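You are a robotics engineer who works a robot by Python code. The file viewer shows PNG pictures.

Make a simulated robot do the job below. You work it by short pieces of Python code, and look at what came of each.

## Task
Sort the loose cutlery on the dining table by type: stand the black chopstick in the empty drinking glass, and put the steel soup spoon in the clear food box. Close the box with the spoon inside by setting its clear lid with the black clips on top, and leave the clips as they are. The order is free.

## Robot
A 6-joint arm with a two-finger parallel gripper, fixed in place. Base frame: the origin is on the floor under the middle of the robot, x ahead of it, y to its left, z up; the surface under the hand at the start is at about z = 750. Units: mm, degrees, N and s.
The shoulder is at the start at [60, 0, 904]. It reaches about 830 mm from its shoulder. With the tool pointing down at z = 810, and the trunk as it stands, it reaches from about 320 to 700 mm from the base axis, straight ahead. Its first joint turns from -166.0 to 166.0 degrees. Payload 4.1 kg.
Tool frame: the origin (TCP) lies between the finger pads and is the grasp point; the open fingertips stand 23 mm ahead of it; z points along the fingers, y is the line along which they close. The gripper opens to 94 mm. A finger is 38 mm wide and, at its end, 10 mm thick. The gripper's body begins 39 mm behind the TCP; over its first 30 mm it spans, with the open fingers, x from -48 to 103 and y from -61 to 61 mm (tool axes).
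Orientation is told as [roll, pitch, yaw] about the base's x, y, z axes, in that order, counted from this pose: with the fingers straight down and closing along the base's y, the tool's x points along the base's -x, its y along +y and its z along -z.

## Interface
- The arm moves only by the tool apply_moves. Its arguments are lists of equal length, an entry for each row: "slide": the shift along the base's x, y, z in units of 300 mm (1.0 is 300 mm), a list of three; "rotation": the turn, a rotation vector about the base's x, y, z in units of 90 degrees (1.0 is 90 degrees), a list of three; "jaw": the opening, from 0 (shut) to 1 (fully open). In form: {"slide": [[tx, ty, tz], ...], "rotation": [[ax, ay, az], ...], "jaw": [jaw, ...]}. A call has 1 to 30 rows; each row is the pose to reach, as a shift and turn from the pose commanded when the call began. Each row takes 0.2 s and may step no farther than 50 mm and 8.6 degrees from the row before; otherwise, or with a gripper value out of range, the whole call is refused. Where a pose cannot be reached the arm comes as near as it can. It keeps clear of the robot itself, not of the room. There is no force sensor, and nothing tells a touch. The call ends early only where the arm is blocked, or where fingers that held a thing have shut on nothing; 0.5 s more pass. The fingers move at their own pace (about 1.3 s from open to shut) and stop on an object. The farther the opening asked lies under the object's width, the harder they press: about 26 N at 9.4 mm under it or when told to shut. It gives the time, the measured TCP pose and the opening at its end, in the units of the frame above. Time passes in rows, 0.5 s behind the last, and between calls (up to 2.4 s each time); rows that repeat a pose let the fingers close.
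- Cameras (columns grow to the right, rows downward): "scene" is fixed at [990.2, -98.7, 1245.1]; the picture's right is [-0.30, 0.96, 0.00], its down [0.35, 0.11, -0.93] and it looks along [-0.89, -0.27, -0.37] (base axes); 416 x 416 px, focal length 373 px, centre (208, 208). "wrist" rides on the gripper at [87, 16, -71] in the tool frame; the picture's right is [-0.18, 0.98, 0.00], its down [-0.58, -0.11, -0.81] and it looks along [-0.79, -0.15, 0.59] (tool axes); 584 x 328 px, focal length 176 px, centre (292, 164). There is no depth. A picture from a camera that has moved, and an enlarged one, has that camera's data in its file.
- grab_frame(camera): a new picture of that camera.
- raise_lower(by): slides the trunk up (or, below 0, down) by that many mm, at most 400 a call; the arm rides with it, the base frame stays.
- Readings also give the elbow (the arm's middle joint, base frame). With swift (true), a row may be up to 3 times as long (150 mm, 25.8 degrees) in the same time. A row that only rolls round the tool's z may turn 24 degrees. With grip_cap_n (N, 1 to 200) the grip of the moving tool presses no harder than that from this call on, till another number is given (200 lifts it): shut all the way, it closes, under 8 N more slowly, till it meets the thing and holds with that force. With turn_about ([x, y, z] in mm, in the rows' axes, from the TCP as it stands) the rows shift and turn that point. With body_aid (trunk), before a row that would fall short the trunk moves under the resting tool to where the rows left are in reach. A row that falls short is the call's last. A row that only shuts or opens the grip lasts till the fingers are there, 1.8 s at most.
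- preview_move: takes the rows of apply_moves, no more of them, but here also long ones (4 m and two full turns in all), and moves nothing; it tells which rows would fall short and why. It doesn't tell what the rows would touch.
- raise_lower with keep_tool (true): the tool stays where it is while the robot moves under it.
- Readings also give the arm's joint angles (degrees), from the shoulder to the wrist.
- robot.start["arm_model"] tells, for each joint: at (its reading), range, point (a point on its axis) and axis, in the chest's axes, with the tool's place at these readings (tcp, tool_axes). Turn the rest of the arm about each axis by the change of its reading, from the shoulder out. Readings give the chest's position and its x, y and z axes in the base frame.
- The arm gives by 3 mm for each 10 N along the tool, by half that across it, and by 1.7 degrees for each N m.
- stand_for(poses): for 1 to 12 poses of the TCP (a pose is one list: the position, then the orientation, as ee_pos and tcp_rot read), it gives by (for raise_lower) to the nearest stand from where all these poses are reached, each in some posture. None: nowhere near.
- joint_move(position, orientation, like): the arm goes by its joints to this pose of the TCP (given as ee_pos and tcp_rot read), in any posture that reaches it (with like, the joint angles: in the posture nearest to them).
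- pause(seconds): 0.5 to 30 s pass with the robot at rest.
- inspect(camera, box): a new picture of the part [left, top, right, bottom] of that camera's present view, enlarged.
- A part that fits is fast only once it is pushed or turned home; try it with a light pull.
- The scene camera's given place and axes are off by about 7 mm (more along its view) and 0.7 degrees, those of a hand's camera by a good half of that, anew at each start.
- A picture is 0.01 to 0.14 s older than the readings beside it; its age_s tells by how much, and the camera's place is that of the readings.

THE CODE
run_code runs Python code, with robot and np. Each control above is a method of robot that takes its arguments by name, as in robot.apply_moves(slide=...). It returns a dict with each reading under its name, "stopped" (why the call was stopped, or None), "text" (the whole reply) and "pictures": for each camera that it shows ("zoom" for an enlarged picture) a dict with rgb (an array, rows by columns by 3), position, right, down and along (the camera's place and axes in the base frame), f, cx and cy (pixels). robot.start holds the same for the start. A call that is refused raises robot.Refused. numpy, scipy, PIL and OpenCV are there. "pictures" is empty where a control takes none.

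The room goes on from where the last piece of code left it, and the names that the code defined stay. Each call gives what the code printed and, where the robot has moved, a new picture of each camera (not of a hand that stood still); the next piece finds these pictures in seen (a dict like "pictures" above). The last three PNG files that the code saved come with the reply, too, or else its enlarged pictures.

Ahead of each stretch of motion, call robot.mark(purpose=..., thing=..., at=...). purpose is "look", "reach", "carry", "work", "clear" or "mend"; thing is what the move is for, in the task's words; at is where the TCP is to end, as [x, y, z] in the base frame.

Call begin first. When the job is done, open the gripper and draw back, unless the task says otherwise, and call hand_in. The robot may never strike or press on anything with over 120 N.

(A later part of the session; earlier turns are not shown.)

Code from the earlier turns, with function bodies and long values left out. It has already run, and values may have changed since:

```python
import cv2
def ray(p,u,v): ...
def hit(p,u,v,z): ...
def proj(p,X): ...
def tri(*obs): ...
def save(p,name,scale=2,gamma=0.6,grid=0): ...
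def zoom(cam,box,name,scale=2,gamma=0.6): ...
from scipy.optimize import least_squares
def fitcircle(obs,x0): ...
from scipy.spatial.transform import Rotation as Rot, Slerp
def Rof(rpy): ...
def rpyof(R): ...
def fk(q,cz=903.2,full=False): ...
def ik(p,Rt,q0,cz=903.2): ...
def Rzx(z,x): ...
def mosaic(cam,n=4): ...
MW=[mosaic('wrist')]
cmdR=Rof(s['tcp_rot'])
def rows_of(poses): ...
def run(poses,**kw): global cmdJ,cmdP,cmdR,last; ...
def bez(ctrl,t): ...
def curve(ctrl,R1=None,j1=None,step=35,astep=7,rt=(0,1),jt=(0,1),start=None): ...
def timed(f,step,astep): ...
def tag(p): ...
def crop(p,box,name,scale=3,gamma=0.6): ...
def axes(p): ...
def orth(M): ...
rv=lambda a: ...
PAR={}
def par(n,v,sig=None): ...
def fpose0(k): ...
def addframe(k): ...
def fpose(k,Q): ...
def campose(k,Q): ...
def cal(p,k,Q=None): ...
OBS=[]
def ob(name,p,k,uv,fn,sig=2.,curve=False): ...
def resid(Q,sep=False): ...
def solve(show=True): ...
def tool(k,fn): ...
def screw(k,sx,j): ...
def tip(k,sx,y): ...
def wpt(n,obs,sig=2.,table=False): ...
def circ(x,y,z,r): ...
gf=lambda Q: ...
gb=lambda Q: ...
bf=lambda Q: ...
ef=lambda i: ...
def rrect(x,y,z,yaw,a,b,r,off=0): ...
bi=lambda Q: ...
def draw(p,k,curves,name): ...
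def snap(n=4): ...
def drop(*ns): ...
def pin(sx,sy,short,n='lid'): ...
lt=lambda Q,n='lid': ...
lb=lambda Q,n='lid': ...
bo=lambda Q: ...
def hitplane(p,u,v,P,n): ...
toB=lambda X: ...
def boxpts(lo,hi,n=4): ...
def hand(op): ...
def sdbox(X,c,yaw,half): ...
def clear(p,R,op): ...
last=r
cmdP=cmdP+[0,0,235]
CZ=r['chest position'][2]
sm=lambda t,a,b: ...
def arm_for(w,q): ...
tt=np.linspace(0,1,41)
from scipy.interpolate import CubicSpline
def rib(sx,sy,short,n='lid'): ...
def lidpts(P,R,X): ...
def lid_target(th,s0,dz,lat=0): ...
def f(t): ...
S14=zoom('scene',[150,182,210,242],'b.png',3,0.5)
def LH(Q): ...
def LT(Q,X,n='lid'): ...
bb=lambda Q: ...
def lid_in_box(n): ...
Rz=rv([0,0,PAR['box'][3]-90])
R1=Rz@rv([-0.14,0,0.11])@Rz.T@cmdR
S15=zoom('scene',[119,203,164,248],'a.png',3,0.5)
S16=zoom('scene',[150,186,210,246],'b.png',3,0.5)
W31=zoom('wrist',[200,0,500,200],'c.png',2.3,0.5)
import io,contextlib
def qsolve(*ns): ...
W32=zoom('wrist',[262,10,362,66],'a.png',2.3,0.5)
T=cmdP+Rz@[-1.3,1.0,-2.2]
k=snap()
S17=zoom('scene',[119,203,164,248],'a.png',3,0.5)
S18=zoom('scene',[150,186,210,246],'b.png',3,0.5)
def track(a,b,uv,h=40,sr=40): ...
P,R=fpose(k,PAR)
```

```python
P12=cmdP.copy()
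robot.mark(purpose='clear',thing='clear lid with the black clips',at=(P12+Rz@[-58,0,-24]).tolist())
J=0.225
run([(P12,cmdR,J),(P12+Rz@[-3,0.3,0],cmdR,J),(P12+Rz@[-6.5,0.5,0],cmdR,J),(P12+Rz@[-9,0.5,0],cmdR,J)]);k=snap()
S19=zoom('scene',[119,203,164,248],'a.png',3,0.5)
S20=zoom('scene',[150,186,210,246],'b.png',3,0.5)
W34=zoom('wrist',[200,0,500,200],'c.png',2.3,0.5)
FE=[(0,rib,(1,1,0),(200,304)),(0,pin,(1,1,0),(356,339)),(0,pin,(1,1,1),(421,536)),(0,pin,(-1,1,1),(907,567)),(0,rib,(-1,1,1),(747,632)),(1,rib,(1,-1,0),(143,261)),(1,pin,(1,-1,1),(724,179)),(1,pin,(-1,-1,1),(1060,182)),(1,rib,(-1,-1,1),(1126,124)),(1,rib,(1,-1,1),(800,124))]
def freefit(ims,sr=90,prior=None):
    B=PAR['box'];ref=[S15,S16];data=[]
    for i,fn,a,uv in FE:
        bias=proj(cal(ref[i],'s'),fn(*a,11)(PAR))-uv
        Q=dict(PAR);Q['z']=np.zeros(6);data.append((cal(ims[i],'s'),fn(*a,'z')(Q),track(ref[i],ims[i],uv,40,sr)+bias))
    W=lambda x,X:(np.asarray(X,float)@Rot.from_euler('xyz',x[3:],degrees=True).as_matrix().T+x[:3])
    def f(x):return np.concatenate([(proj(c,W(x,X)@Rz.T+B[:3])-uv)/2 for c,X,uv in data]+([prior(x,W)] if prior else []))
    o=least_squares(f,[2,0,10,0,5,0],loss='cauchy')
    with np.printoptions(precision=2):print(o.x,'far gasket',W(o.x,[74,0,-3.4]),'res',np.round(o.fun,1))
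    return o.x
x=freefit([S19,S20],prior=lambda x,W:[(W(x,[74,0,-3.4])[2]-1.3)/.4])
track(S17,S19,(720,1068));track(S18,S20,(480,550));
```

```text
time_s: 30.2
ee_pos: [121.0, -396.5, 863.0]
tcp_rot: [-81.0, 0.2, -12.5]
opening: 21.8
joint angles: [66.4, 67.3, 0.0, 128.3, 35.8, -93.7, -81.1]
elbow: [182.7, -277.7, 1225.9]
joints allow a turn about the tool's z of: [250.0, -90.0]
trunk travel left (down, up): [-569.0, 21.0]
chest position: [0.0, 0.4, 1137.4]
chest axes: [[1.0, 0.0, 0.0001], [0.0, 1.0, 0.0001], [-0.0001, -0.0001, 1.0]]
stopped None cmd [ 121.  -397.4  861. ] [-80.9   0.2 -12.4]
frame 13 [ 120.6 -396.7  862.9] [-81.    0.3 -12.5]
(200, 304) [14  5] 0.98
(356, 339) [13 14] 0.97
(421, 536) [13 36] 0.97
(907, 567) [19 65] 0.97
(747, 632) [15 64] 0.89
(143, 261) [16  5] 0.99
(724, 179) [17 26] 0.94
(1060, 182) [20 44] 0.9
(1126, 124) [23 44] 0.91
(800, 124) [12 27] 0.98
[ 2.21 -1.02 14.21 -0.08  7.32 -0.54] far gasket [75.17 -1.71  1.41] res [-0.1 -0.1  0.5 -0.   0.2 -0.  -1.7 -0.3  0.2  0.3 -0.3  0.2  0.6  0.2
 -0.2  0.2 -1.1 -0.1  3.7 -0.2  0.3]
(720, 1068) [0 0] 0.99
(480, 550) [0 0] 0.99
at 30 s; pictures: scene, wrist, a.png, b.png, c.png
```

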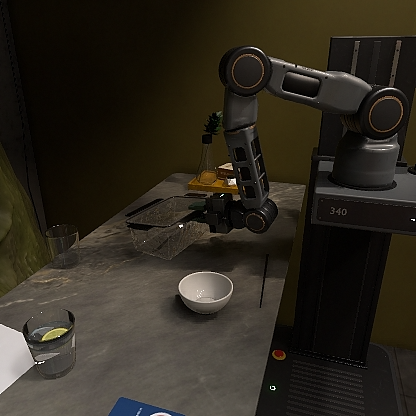

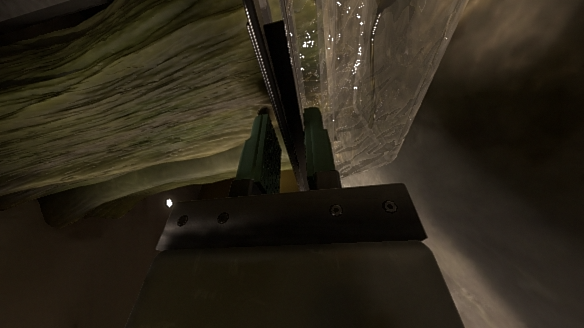

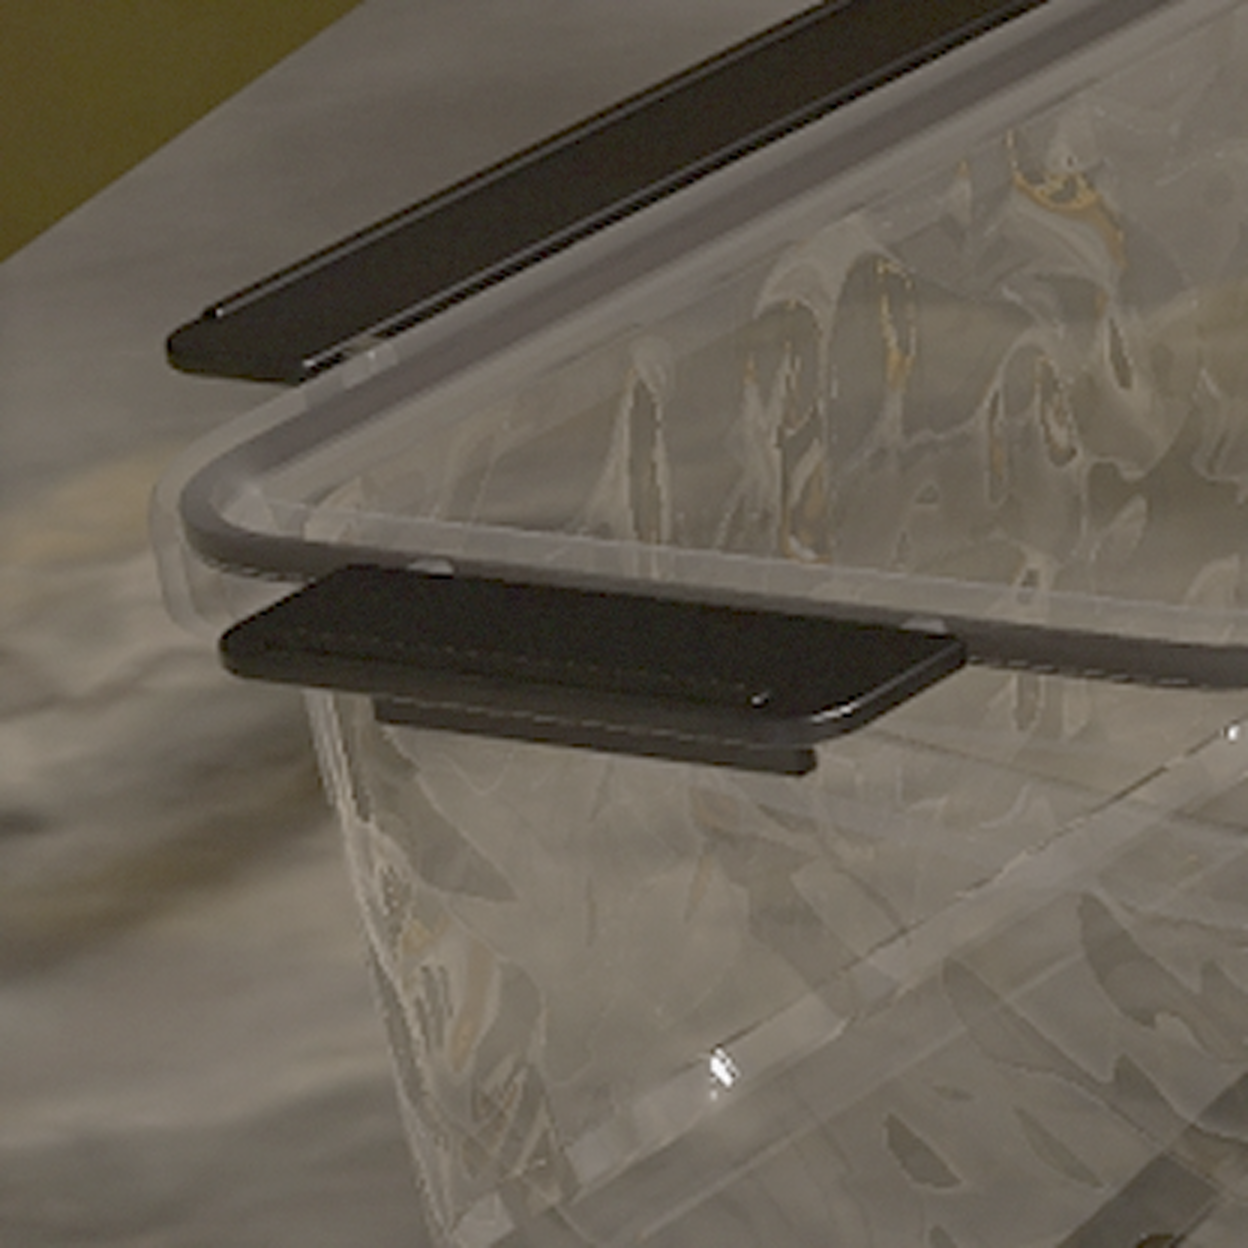

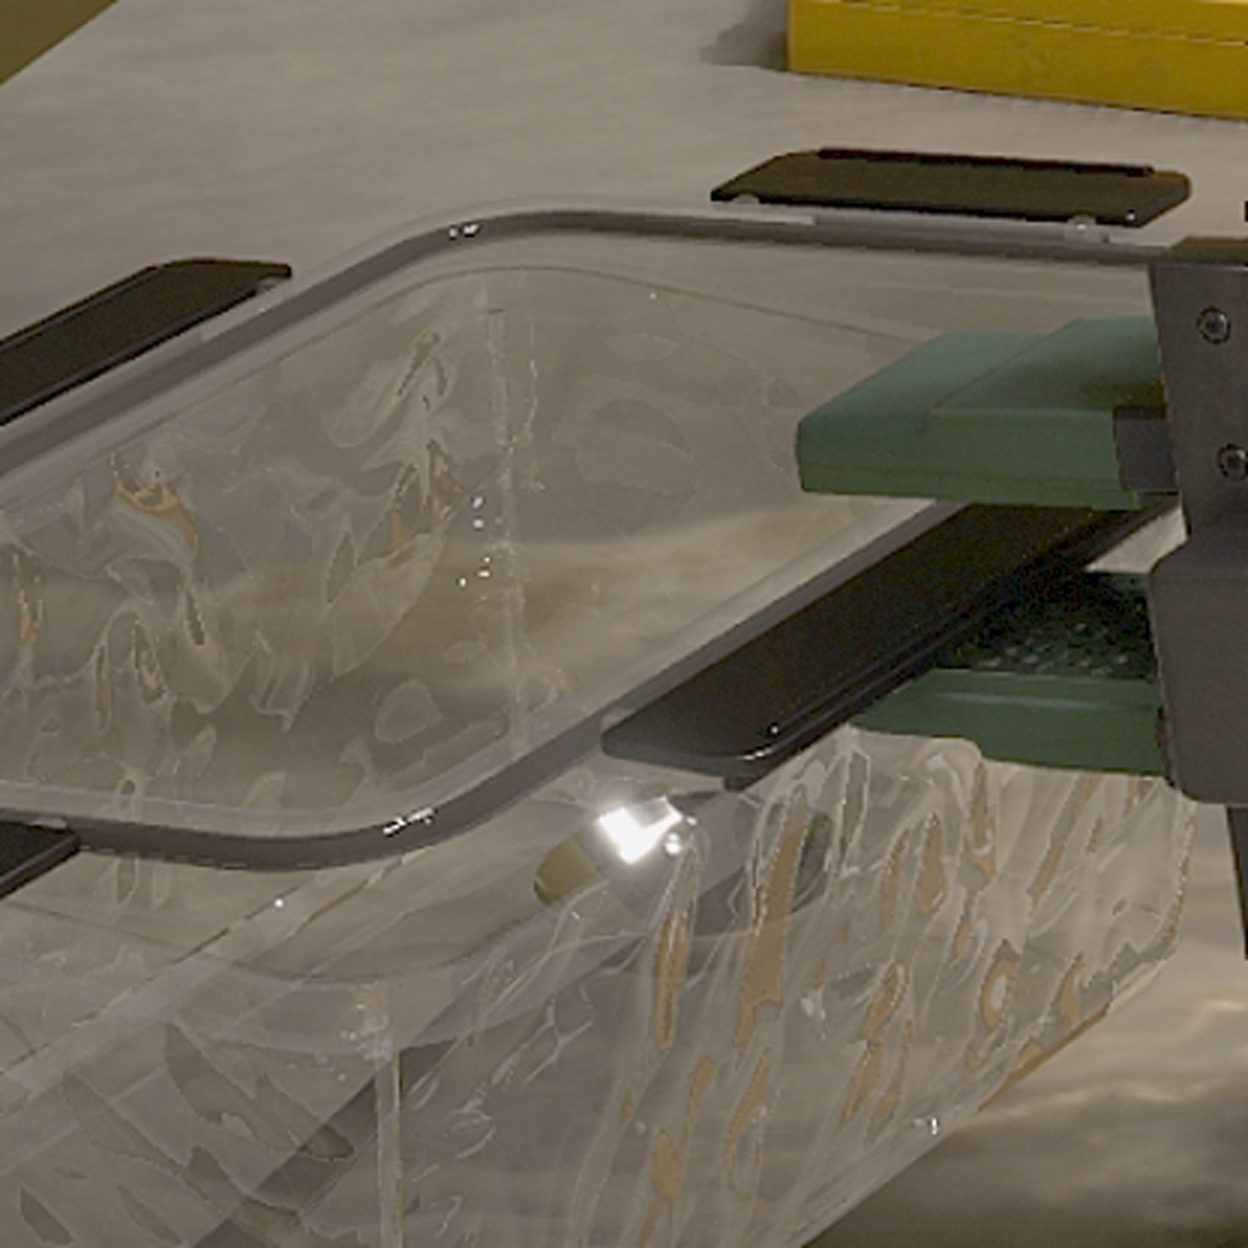

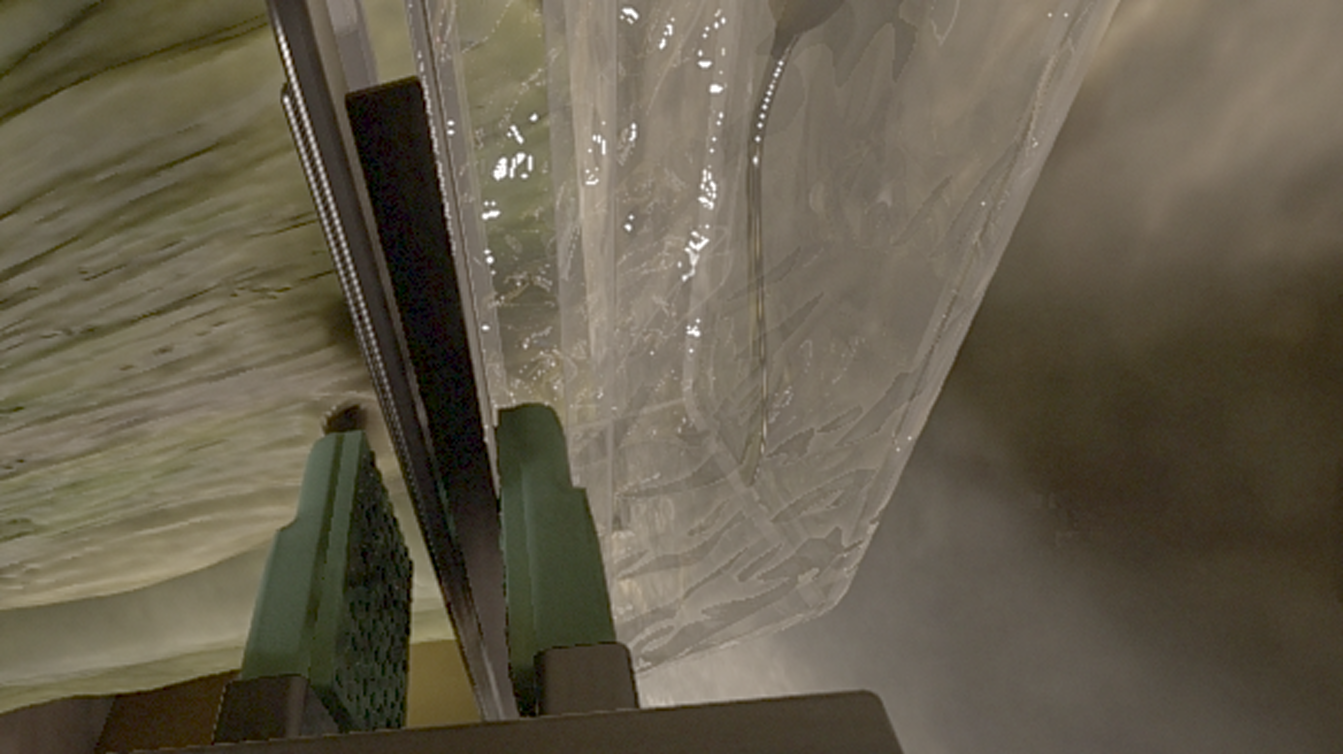

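```python
run([(P12+Rz@[a,0.5,z],cmdR,J) for a,z in [(-13.5,0),(-17.5,-1),(-19.5,-5),(-20.5,-10),(-21.5,-14.5),(-22.5,-18.5),(-23.5,-22),(-24.5,-24.5)]]);k=snap()
S21=zoom('scene',[119,203,164,248],'a.png',3,0.5)
S22=zoom('scene',[150,186,210,246],'b.png',3,0.5)
W35=zoom('wrist',[200,0,500,200],'c.png',2.3,0.5)
track(S17,S21,(720,1068));track(S18,S22,(480,550));
```

```text
time_s: 32.0
ee_pos: [123.5, -381.4, 838.1]
tcp_rot: [-81.0, 0.2, -12.6]
opening: 21.5
joint angles: [64.3, 72.8, 0.0, 126.2, 38.0, -96.0, -78.6]
elbow: [194.3, -275.3, 1196.4]
joints allow a turn about the tool's z of: [250.0, -90.0]
trunk travel left (down, up): [-569.0, 21.0]
chest position: [0.0, 0.4, 1137.4]
chest axes: [[1.0, 0.0, 0.0001], [0.0, 1.0, 0.0001], [-0.0001, -0.0001, 1.0]]
stopped None cmd [ 124.3 -382.3  836.5] [-80.9   0.2 -12.4]
frame 14 [ 123.7 -381.8  838.2] [-81.    0.3 -12.6]
(720, 1068) [0 0] 0.94
(480, 550) [1 0] 0.77
at 32 s; pictures: scene, wrist, a.png, b.png, c.png
```

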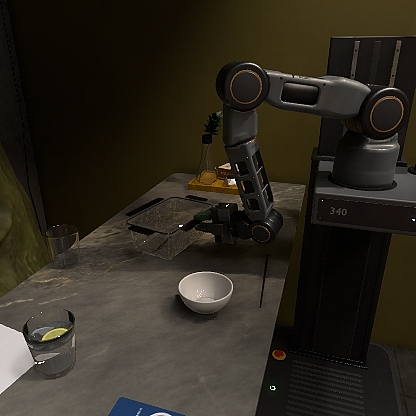

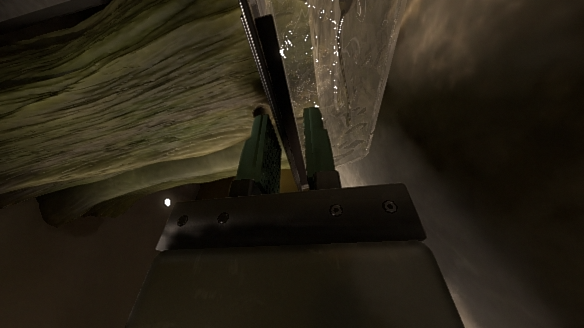

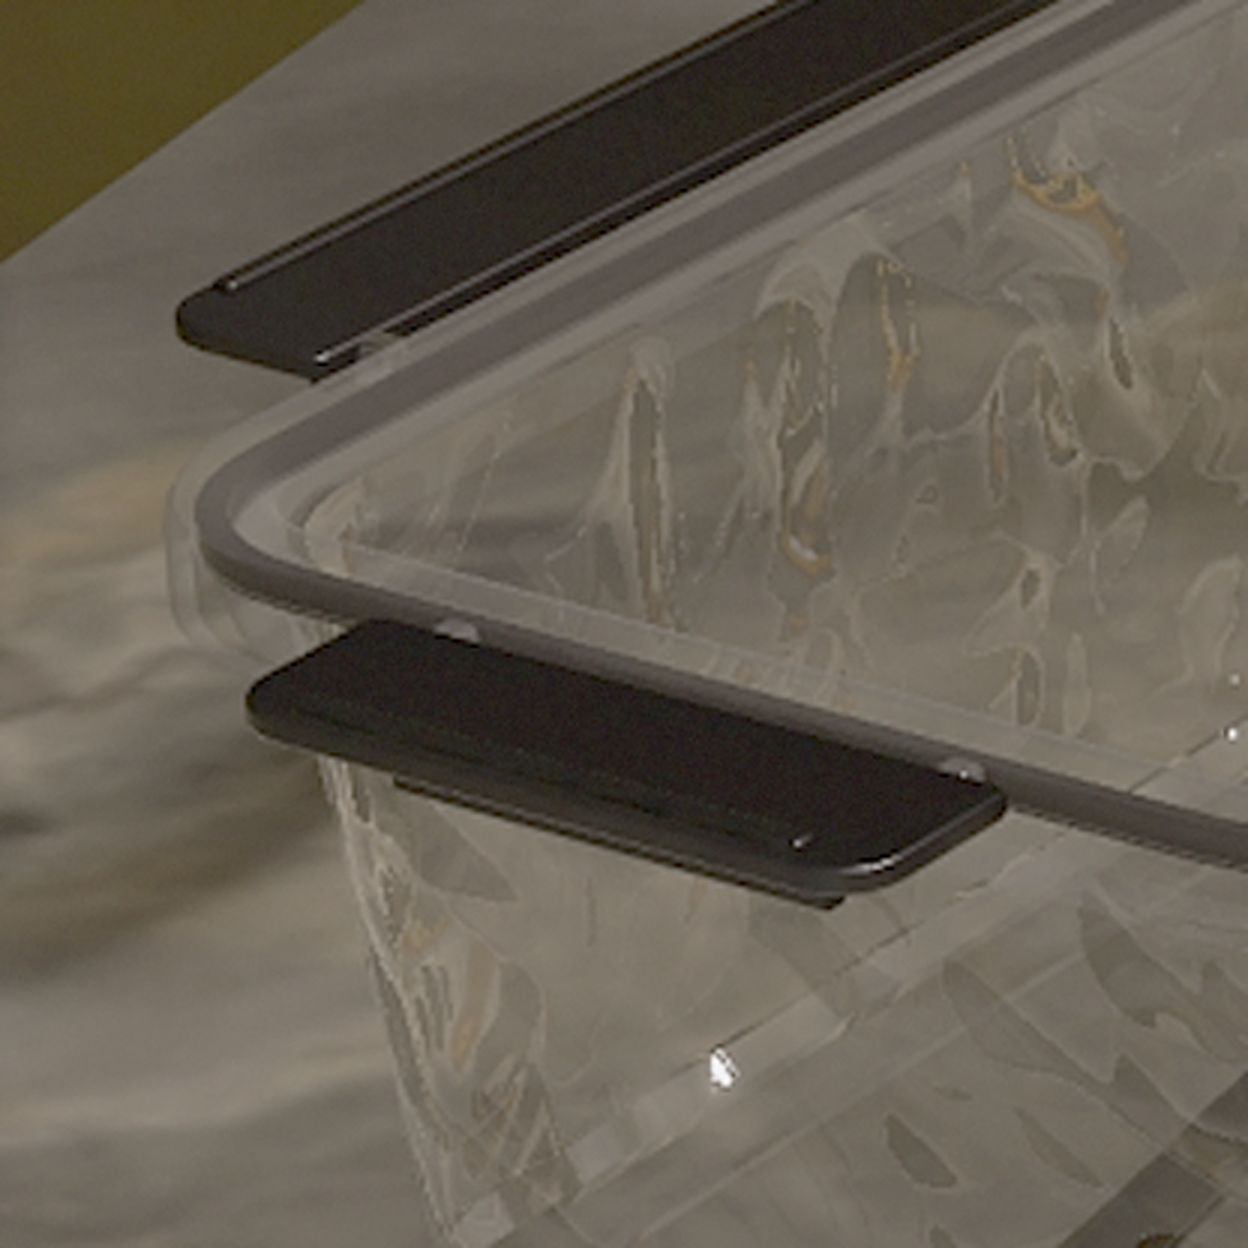

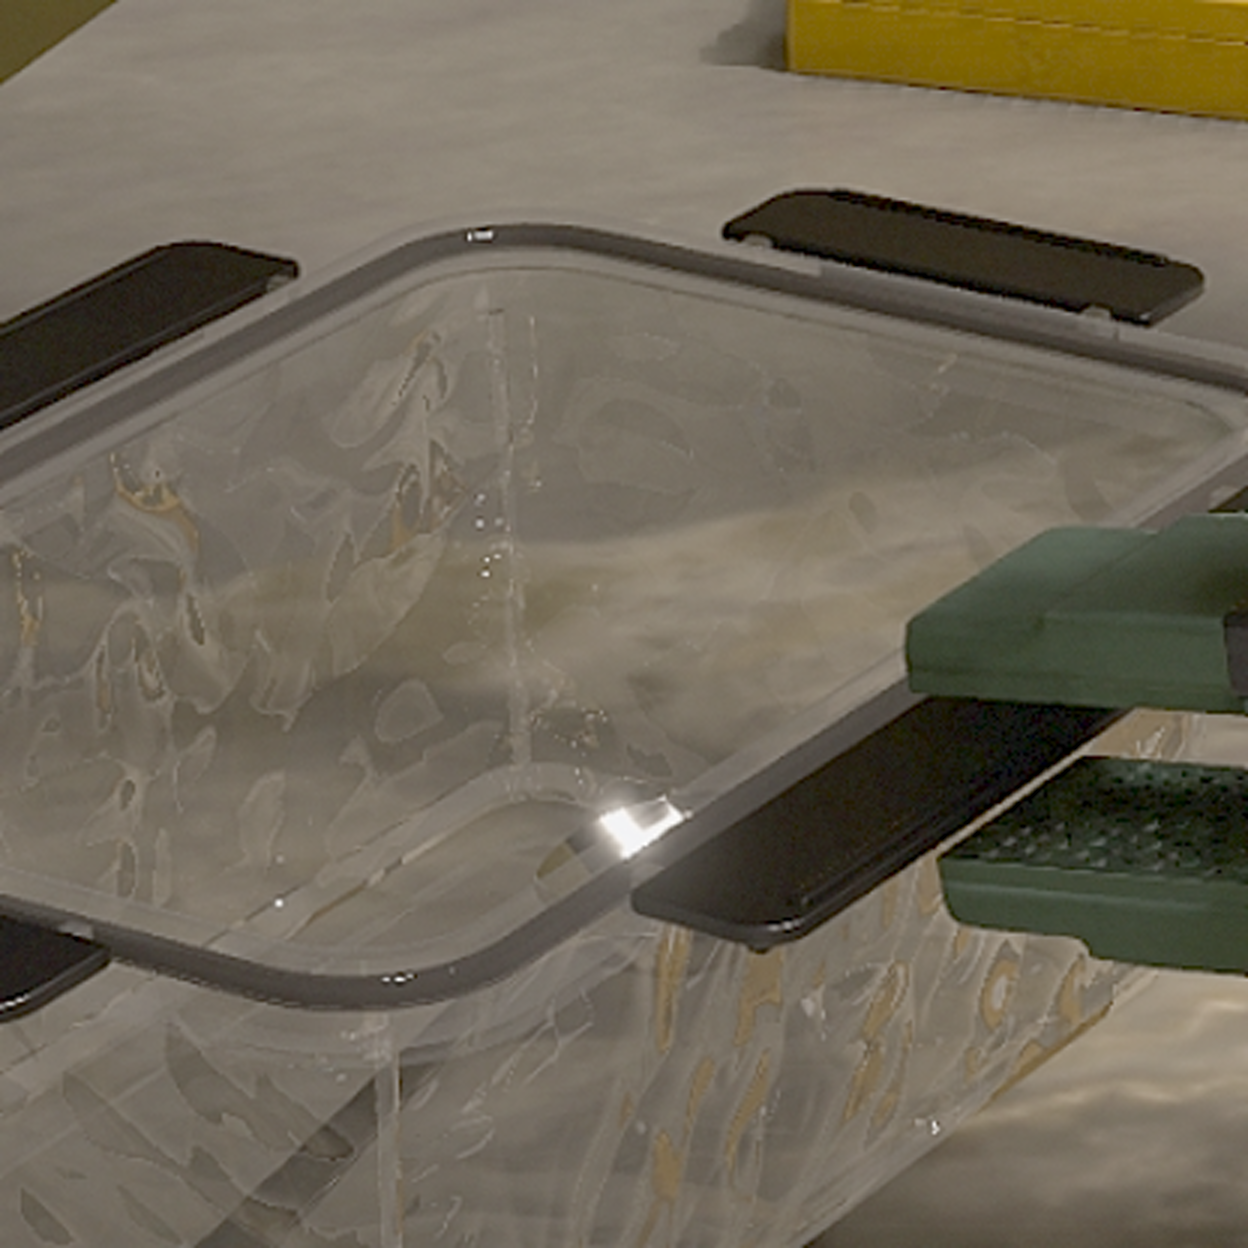

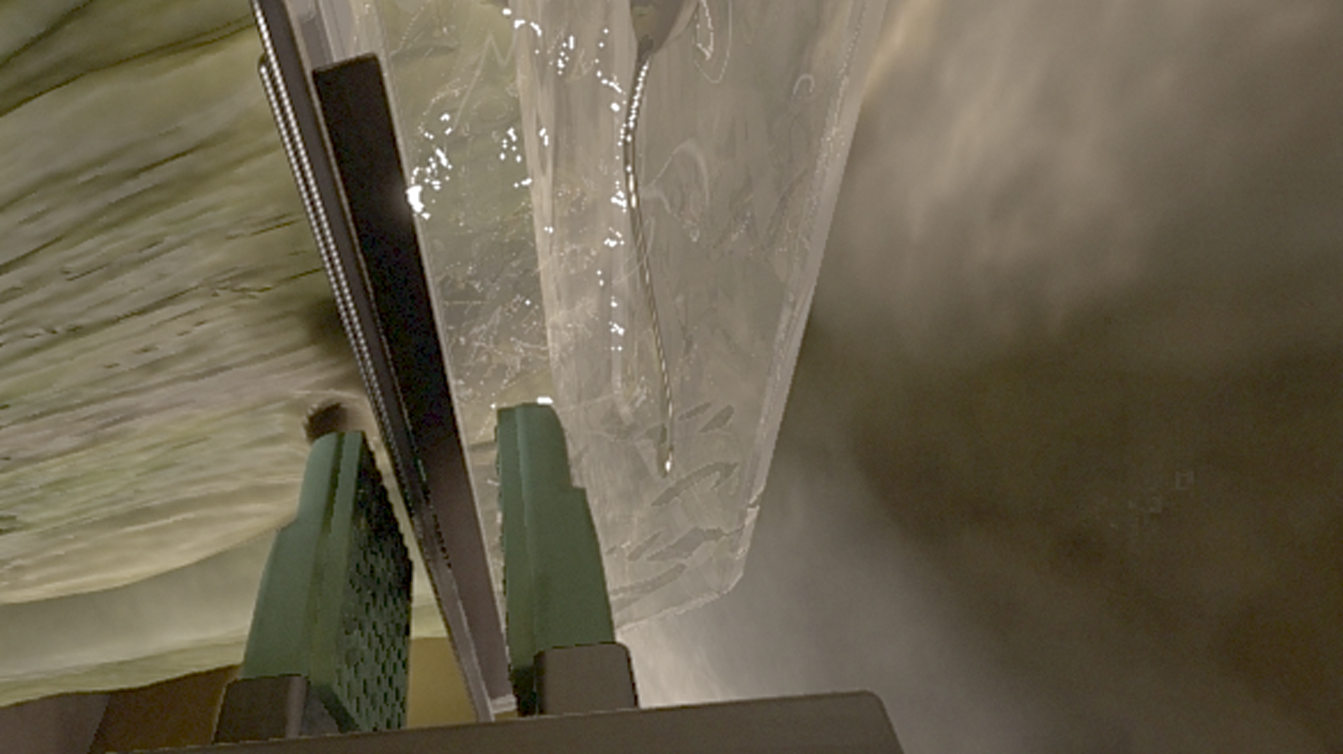

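```python
B=PAR['box'];Rz=rv([0,0,B[3]-90])
par('lid2',[B[0],B[1],B[2]+4.5,0,0,B[3]-90])
for p,fn,a,uv in [(S21,rib,(1,1,0),(226,282)),(S21,pin,(1,1,0),(384,349)),(S21,pin,(1,1,1),(458,635)),(S21,pin,(-1,1,1),(962,772)),(S21,rib,(-1,1,1),(799,840)),(S22,rib,(1,-1,0),(168,247)),(S22,pin,(1,-1,0),(278,286)),(S22,pin,(1,-1,1),(756,245)),(S22,pin,(-1,-1,1),(1096,319)),(S22,rib,(-1,-1,1),(1164,258)),(S22,rib,(1,-1,1),(834,191))]:ob('k%s'%(a,),p,'s',uv,fn(*a,'lid2'),3 if fn is rib else 5)
ob('lt2',S21,'s',[(165,520),(200,455),(280,400)],lambda Q:lt(Q,'lid2'),5,True);ob('lb2',S22,'s',[(250,1037),(340,1057),(420,1057)],lambda Q:lb(Q,'lid2'),5,True)
qsolve('box','lid2');lid_in_box('lid2')
for a in resid(PAR,True)[-12:]:print(*a)
W36=zoom('wrist',[225,0,325,56],'a.png',2.3,0.5);draw(W36,14,[bi(PAR),bb(PAR),lt(PAR,'lid2'),lb(PAR,'lid2')],'b.png')
S23=zoom('scene',[118,180,228,290],'c.png',3,0.5)
```

```text
box [  99.24 -489.97  834.84  -12.34  110.12   70.13   20.42] +- [0.38 0.34 0.29 0.06 0.34 0.29 0.86]
lid2 [  97.77 -489.62  839.15    0.13    0.13 -102.77] +- [2.37 1.2  1.17 0.19 0.17 0.15]
centre [-0.03 -1.51  4.32] rpy [-0.02  0.16 -0.43] far gasket [  73.21 -102.07    0.75] [74.72 97.93  0.67]
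k(1, 1, 0) s [ 4.5 -0.5]
k(1, 1, 1) s [-5.5 -1.2]
k(-1, 1, 1) s [-4.5 -0.3]
k(-1, 1, 1) s [ 2.5 -4.7]
k(1, -1, 0) s [-0.8  0.4]
k(1, -1, 0) s [8.  0.8]
k(1, -1, 1) s [-1.9  0.8]
k(-1, -1, 1) s [-1.4 -1.6]
k(-1, -1, 1) s [-0.5 -0.4]
k(1, -1, 1) s [ 1.2 -0.7]
lt2 s [-5.3  6.3 -1.6]
lb2 s [17.   8.4  2.8]
at 32 s; pictures: a.png, b.png, c.png
```

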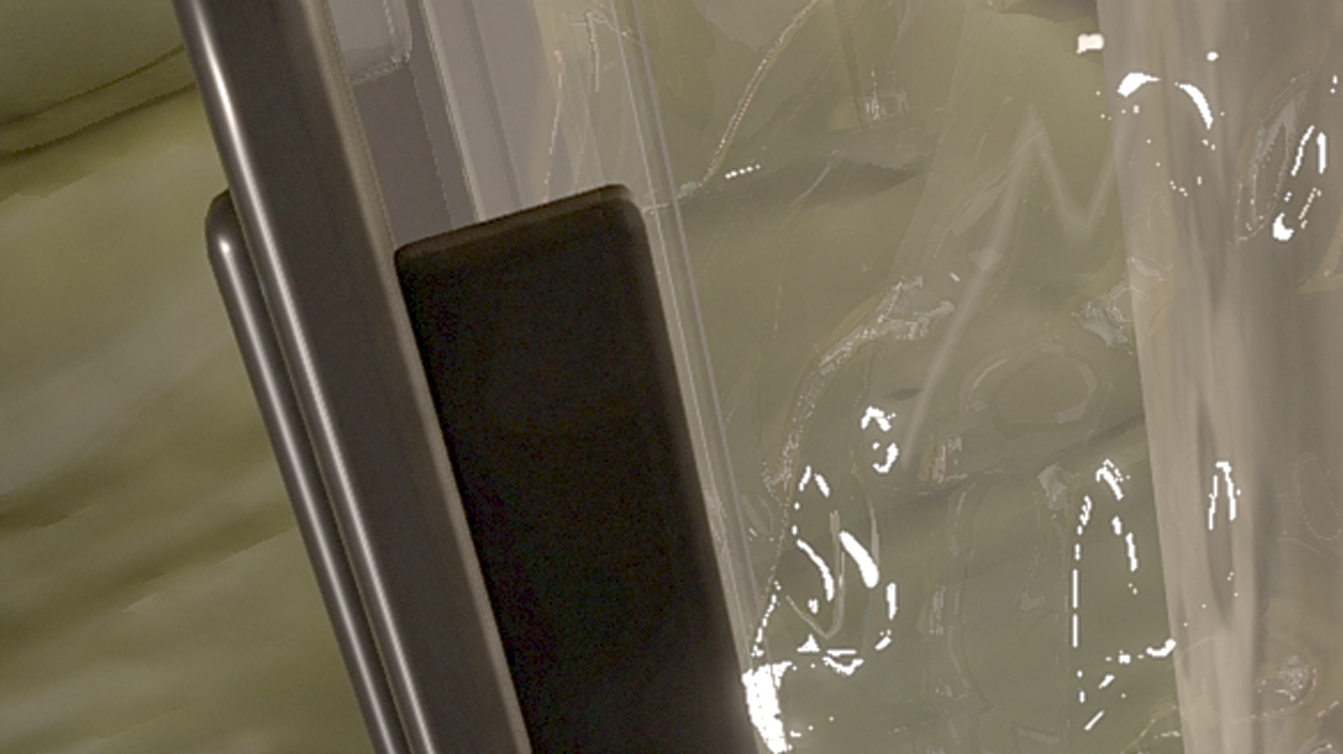

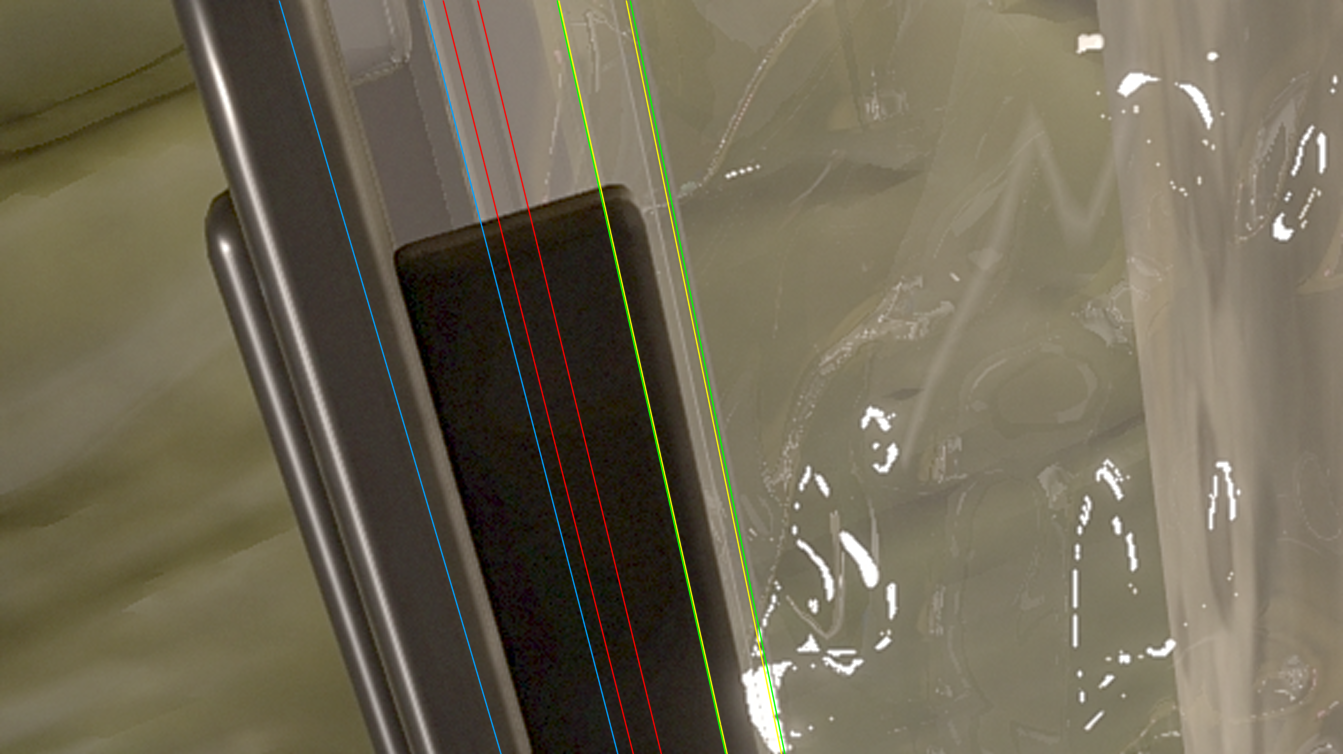

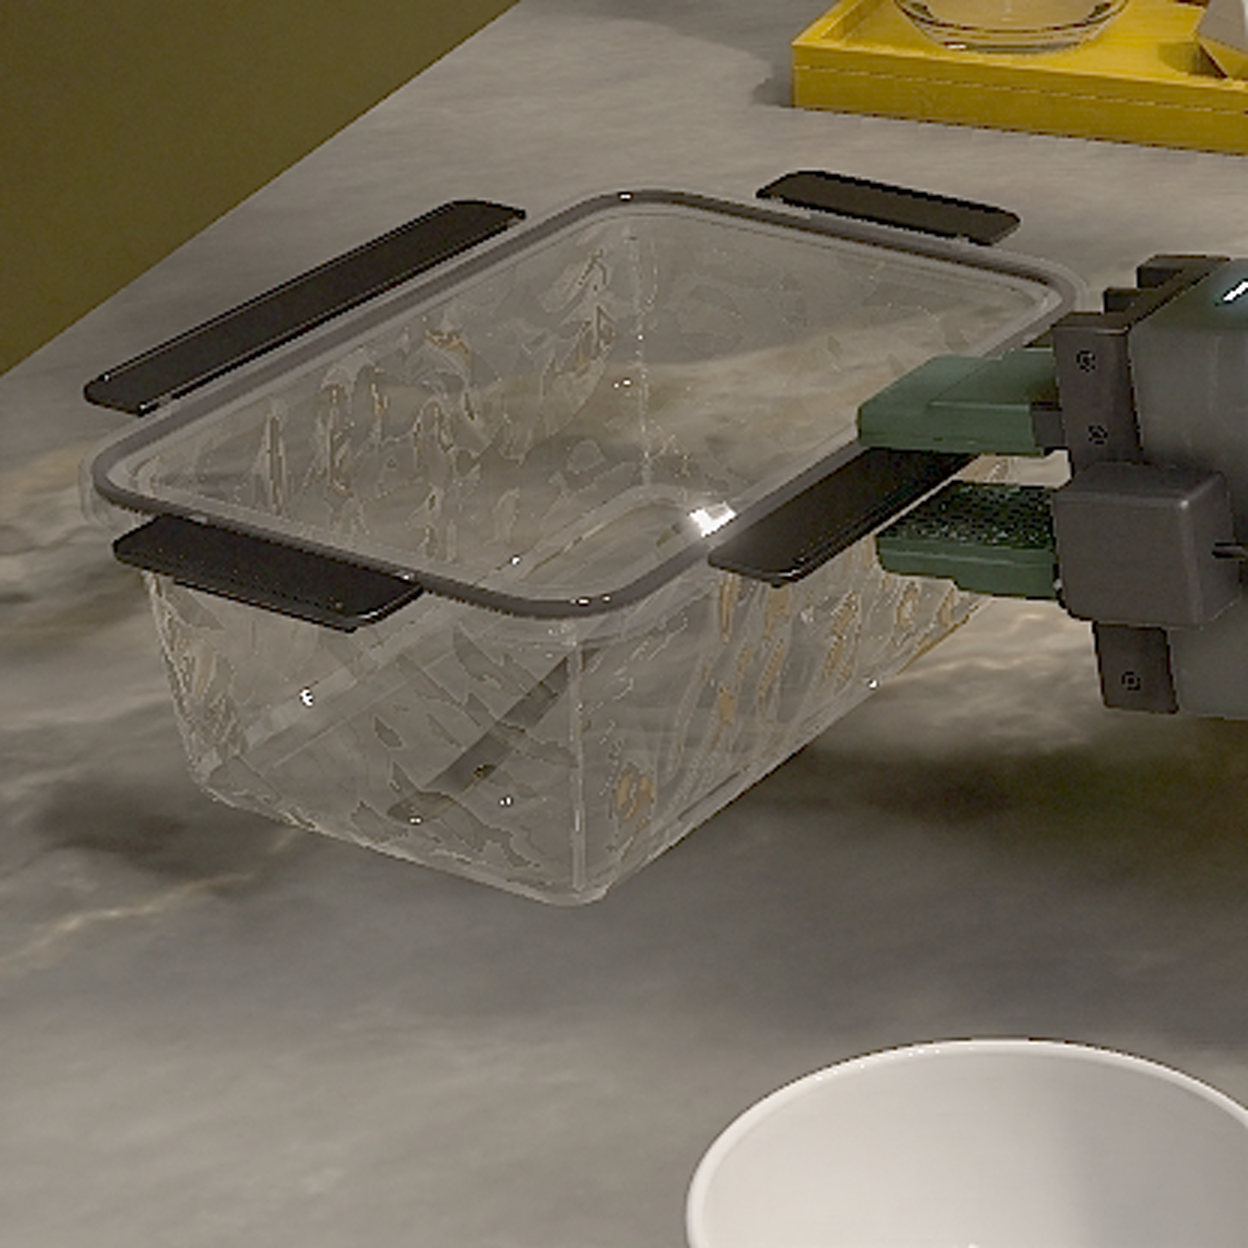

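```python
sift=cv2.SIFT_create(8000,contrastThreshold=0.008)
def feats(p):
    g=cv2.createCLAHE(3,(8,8)).apply(cv2.cvtColor(p['rgb'],cv2.COLOR_RGB2GRAY));m=np.zeros_like(g);m[:,:900]=255;return sift.detectAndCompute(g,m)
pts=[]
for a,b in [(3,5),(3,4),(1,2),(1,3)]:
    (k1,d1),(k2,d2)=feats(MW[a]),feats(MW[b]);ca,cb=cal(MW[a],a),cal(MW[b],b)
    for m,n in cv2.BFMatcher().knnMatch(d1,d2,2):
        if m.distance<.75*n.distance:
            u,v=np.array(k1[m.queryIdx].pt)+.5,np.array(k2[m.trainIdx].pt)+.5
            if np.linalg.norm(u-v)<15:continue
            X,e=tri((ca,*u),(cb,*v))
            if np.abs(e).max()<2 and X[1]<-755:pts.append(X)
pts=np.array(pts);d=np.linalg.norm(pts-[337,-815,942],axis=1);print(len(pts),pts[np.argsort(d)[:12]],np.sort(d)[:12])
cA=(PAR['ch0']+PAR['ch1'])/2;cT=PAR['chtip'];u=(cT-cA)[:2];Lch=np.linalg.norm(u);u/=Lch;yawC=np.degrees(np.arctan2(u[1],u[0]));print(cA,cT,Lch,yawC,PAR['zt'],PAR['glass'])
gC=np.r_[cA[:2]+135*u,PAR['zt'][0]+23.7];RC=Rof([0,0,yawC])
p1=cmdP+Rz@[-27,0,0];q1,_=ik(p1,cmdR,last['joint angles'],CZ);q2,_=ik(gC+[0,0,14],RC,[48,55,0,134,0,-7,-53],CZ);print(q1,q2)
w1=fk(q1,CZ,True)[2][5];w2=fk(q2,CZ,True)[2][5];QQ=[]
for t in tt:
    q=q1+(q2-q1)*min(1,t/.85)**1.15;q[[0,1,3]]=arm_for(bez([w1,w1+[12,10,70],w2+[0,0,85],w2],t),q);QQ.append(q)
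cs=CubicSpline(tt,np.array(QQ))
body=timed(lambda t:(*fk(cs(t),CZ),0.26),26,8.2)
ps=[(cmdP+Rz@[-10,0,0],cmdR,J),(cmdP+Rz@[-22,0,0],cmdR,0.26)]+body;ps[-1]=(gC+[0,0,14],RC,0.26)
q=last['joint angles'];Bx=PAR['box']
def clear2(p,R,op):
    X=hand(op)@R.T+p
    return np.array([X[:,2].min()-750,sdbox(X,[Bx[0],Bx[1],836],Bx[3],[147,107,8]).min(),sdbox(X,[369.5,-300,778],0,[57,57,28]).min(),sdbox(X,[299,-705.5,796],19,[40,40,46]).min()])
for p,R,j in ps:
    q,_=ik(p,R,q,CZ);print(p,clear2(p,R,24),q)
print(robot.preview_move(**rows_of(ps))['text'])
```

```text
234 [[  278.2 -1043.9   969.3]
 [  387.  -1061.4   921.4]
 [  413.5 -1053.8   902. ]
 [  390.7 -1071.1   907.6]
 [  402.3 -1074.3   926.9]
 [  400.7 -1078.5   984. ]
 [  399.3 -1081.6   920.1]
 [  399.3 -1081.6   920.1]
 [  396.5 -1080.8   906.7]
 [  396.4 -1082.1   908.8]
 [  397.  -1083.5   908.9]
 [  362.1 -1095.3   912.6]] [237.9 252.3 253.9 263.9 267.8 274.3 274.6 274.6 274.7 275.7 277.1 282.9]
[ 107.5 -209.1  756.6] [ 335.7 -187.2  752. ] 229.24627175677858 5.4901649995930155 [750.1] [ 299.  -705.7  841.6   40. ]
[ 59.6  73.9   0.  128.7  42.6 -97.6 -75. ] [ 47.   51.5   0.  134.5   0.   -6.  -52.5]
[ 126.5 -372.5  836.5] [ 46.1   0.6 110.  299.2] [ 62.5  73.2   0.  127.   39.6 -96.5 -77.3]
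[ 129.  -360.8  836.5] [ 46.1   1.1 110.5 309.3] [ 60.5  73.7   0.  128.2  41.7 -97.3 -75.7]
[ 135.5 -354.   836.7] [ 48.4   8.1 107.8 313. ] [ 59.1  72.1   0.  130.1  41.3 -94.8 -74.3]
[ 147.  -349.7  835.1] [ 50.6  11.6 105.1 312.2] [ 58.   69.1   0.  132.4  38.6 -89.  -72.9]
[ 163.8 -342.9  833.6] [ 52.2  19.  100.9 312. ] [ 56.7  65.1   0.  134.8  35.1 -81.5 -71. ]
[ 182.6 -334.1  833.1] [ 49.8  30.1  88.7 313.3] [ 55.3  61.1   0.  136.8  31.5 -73.7 -69.1]
[ 202.3 -322.9  833.4] [ 48.8  44.3  78.6 316.9] [ 53.9  57.1   0.  138.4  27.6 -65.4 -67.1]
[ 221.6 -309.3  834.1] [ 48.9  61.4  65.5 323.9] [ 52.5  53.3   0.  139.5  23.6 -56.8 -65. ]
[ 238.6 -293.2  834.2] [ 49.1  81.2  48.  336.1] [ 51.2  49.9   0.  140.1  19.5 -47.8 -62.8]
[ 251.3 -275.   833. ] [ 48.8 102.8  35.7 352.9] [ 50.1  47.3   0.  140.2  15.2 -38.7 -60.5]
[ 258.  -255.5  830. ] [ 47.3 123.5  30.1 373.1] [ 49.1  45.6   0.  140.   11.1 -29.8 -58.3]
[ 258.2 -235.9  825.3] [ 44.9 134.6  32.1 388.1] [ 48.3  44.8   0.  139.4   7.1 -21.2 -56.2]
[ 252.6 -216.9  819.4] [ 42.  145.4  37.8 401.4] [ 47.8  45.    0.  138.6   3.3 -13.  -54.2]
[ 243.1 -199.9  812. ] [ 38.  155.2  52.7 414.7] [ 47.3  46.2   0.  137.5  -0.1  -5.8 -52.4]
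[ 243.4 -198.   795.8] [ 22.4 156.4  48.3 415.8] [ 47.   49.7   0.  135.4  -0.   -6.  -52.5]
[ 241.9 -196.2  787.8] [ 14.8 157.5  44.5 417.3] [ 47.   51.5   0.  134.5   0.   -6.  -52.5]
every row is in reach
at 32 s; pictures: scene, wrist
```

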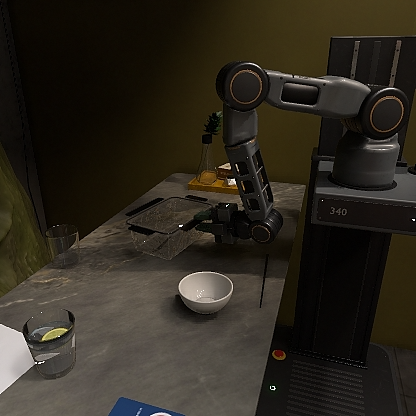

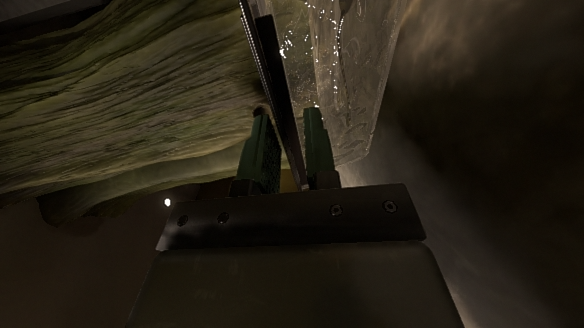

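```python
pc=cmdP+Rz@[-29,0,0]
robot.mark(purpose='clear',thing='clear lid with the black clips',at=pc.tolist())
run([(cmdP+Rz@[-12,0,0],cmdR,J),(pc,cmdR,J)])
robot.mark(purpose='reach',thing='black chopstick',at=gC.tolist())
body=[(p+Rz@[-3,0,0]*max(0,1-i/4),R,j) for i,(p,R,j) in enumerate(ps[2:])]
run(body);k=snap()
S24=zoom('scene',[235,245,300,310],'a.png',2.5,0.5);W37=zoom('wrist',[170,0,420,200],'b.png',2.3,0.6)
S25=zoom('scene',[118,180,228,290],'c.png',2.5,0.5)
stick=np.array([cA,cT]);draw(W37,k,[stick],'b.png')
```

```text
time_s: 32.8
ee_pos: [129.9, -354.9, 837.7]
tcp_rot: [-81.0, 0.3, -12.5]
opening: 21.5
joint angles: [59.7, 73.8, 0.0, 129.0, 42.7, -97.8, -74.8]
elbow: [215.6, -268.5, 1189.0]
joints allow a turn about the tool's z of: [240.0, -90.0]
trunk travel left (down, up): [-569.0, 21.0]
chest position: [0.2, 0.6, 1137.4]
chest axes: [[1.0, 0.0, -0.0001], [0.0, 1.0, -0.0001], [0.0001, 0.0001, 1.0]]
stopped None cmd [ 130.5 -354.   836.5] [-80.9   0.2 -12.4]
time_s: 35.9
ee_pos: [243.7, -194.0, 789.6]
tcp_rot: [-0.2, -0.1, 5.8]
opening: 24.4
joint angles: [46.8, 51.3, 0.0, 134.8, -0.2, -6.3, -52.4]
elbow: [242.3, -193.1, 1308.6]
joints allow a turn about the tool's z of: [230.0, -120.0]
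trunk travel left (down, up): [-569.0, 21.0]
chest position: [0.2, 0.6, 1137.4]
chest axes: [[1.0, 0.0, -0.0001], [0.0, 1.0, -0.0001], [0.0001, 0.0001, 1.0]]
stopped None cmd [ 241.9 -196.2  787.8] [0.  0.  5.5]
frame 15 [ 243.6 -194.6  789.1] [-0.2 -0.1  5.8]
at 36 s; pictures: scene, wrist, a.png, c.png, b.png
```

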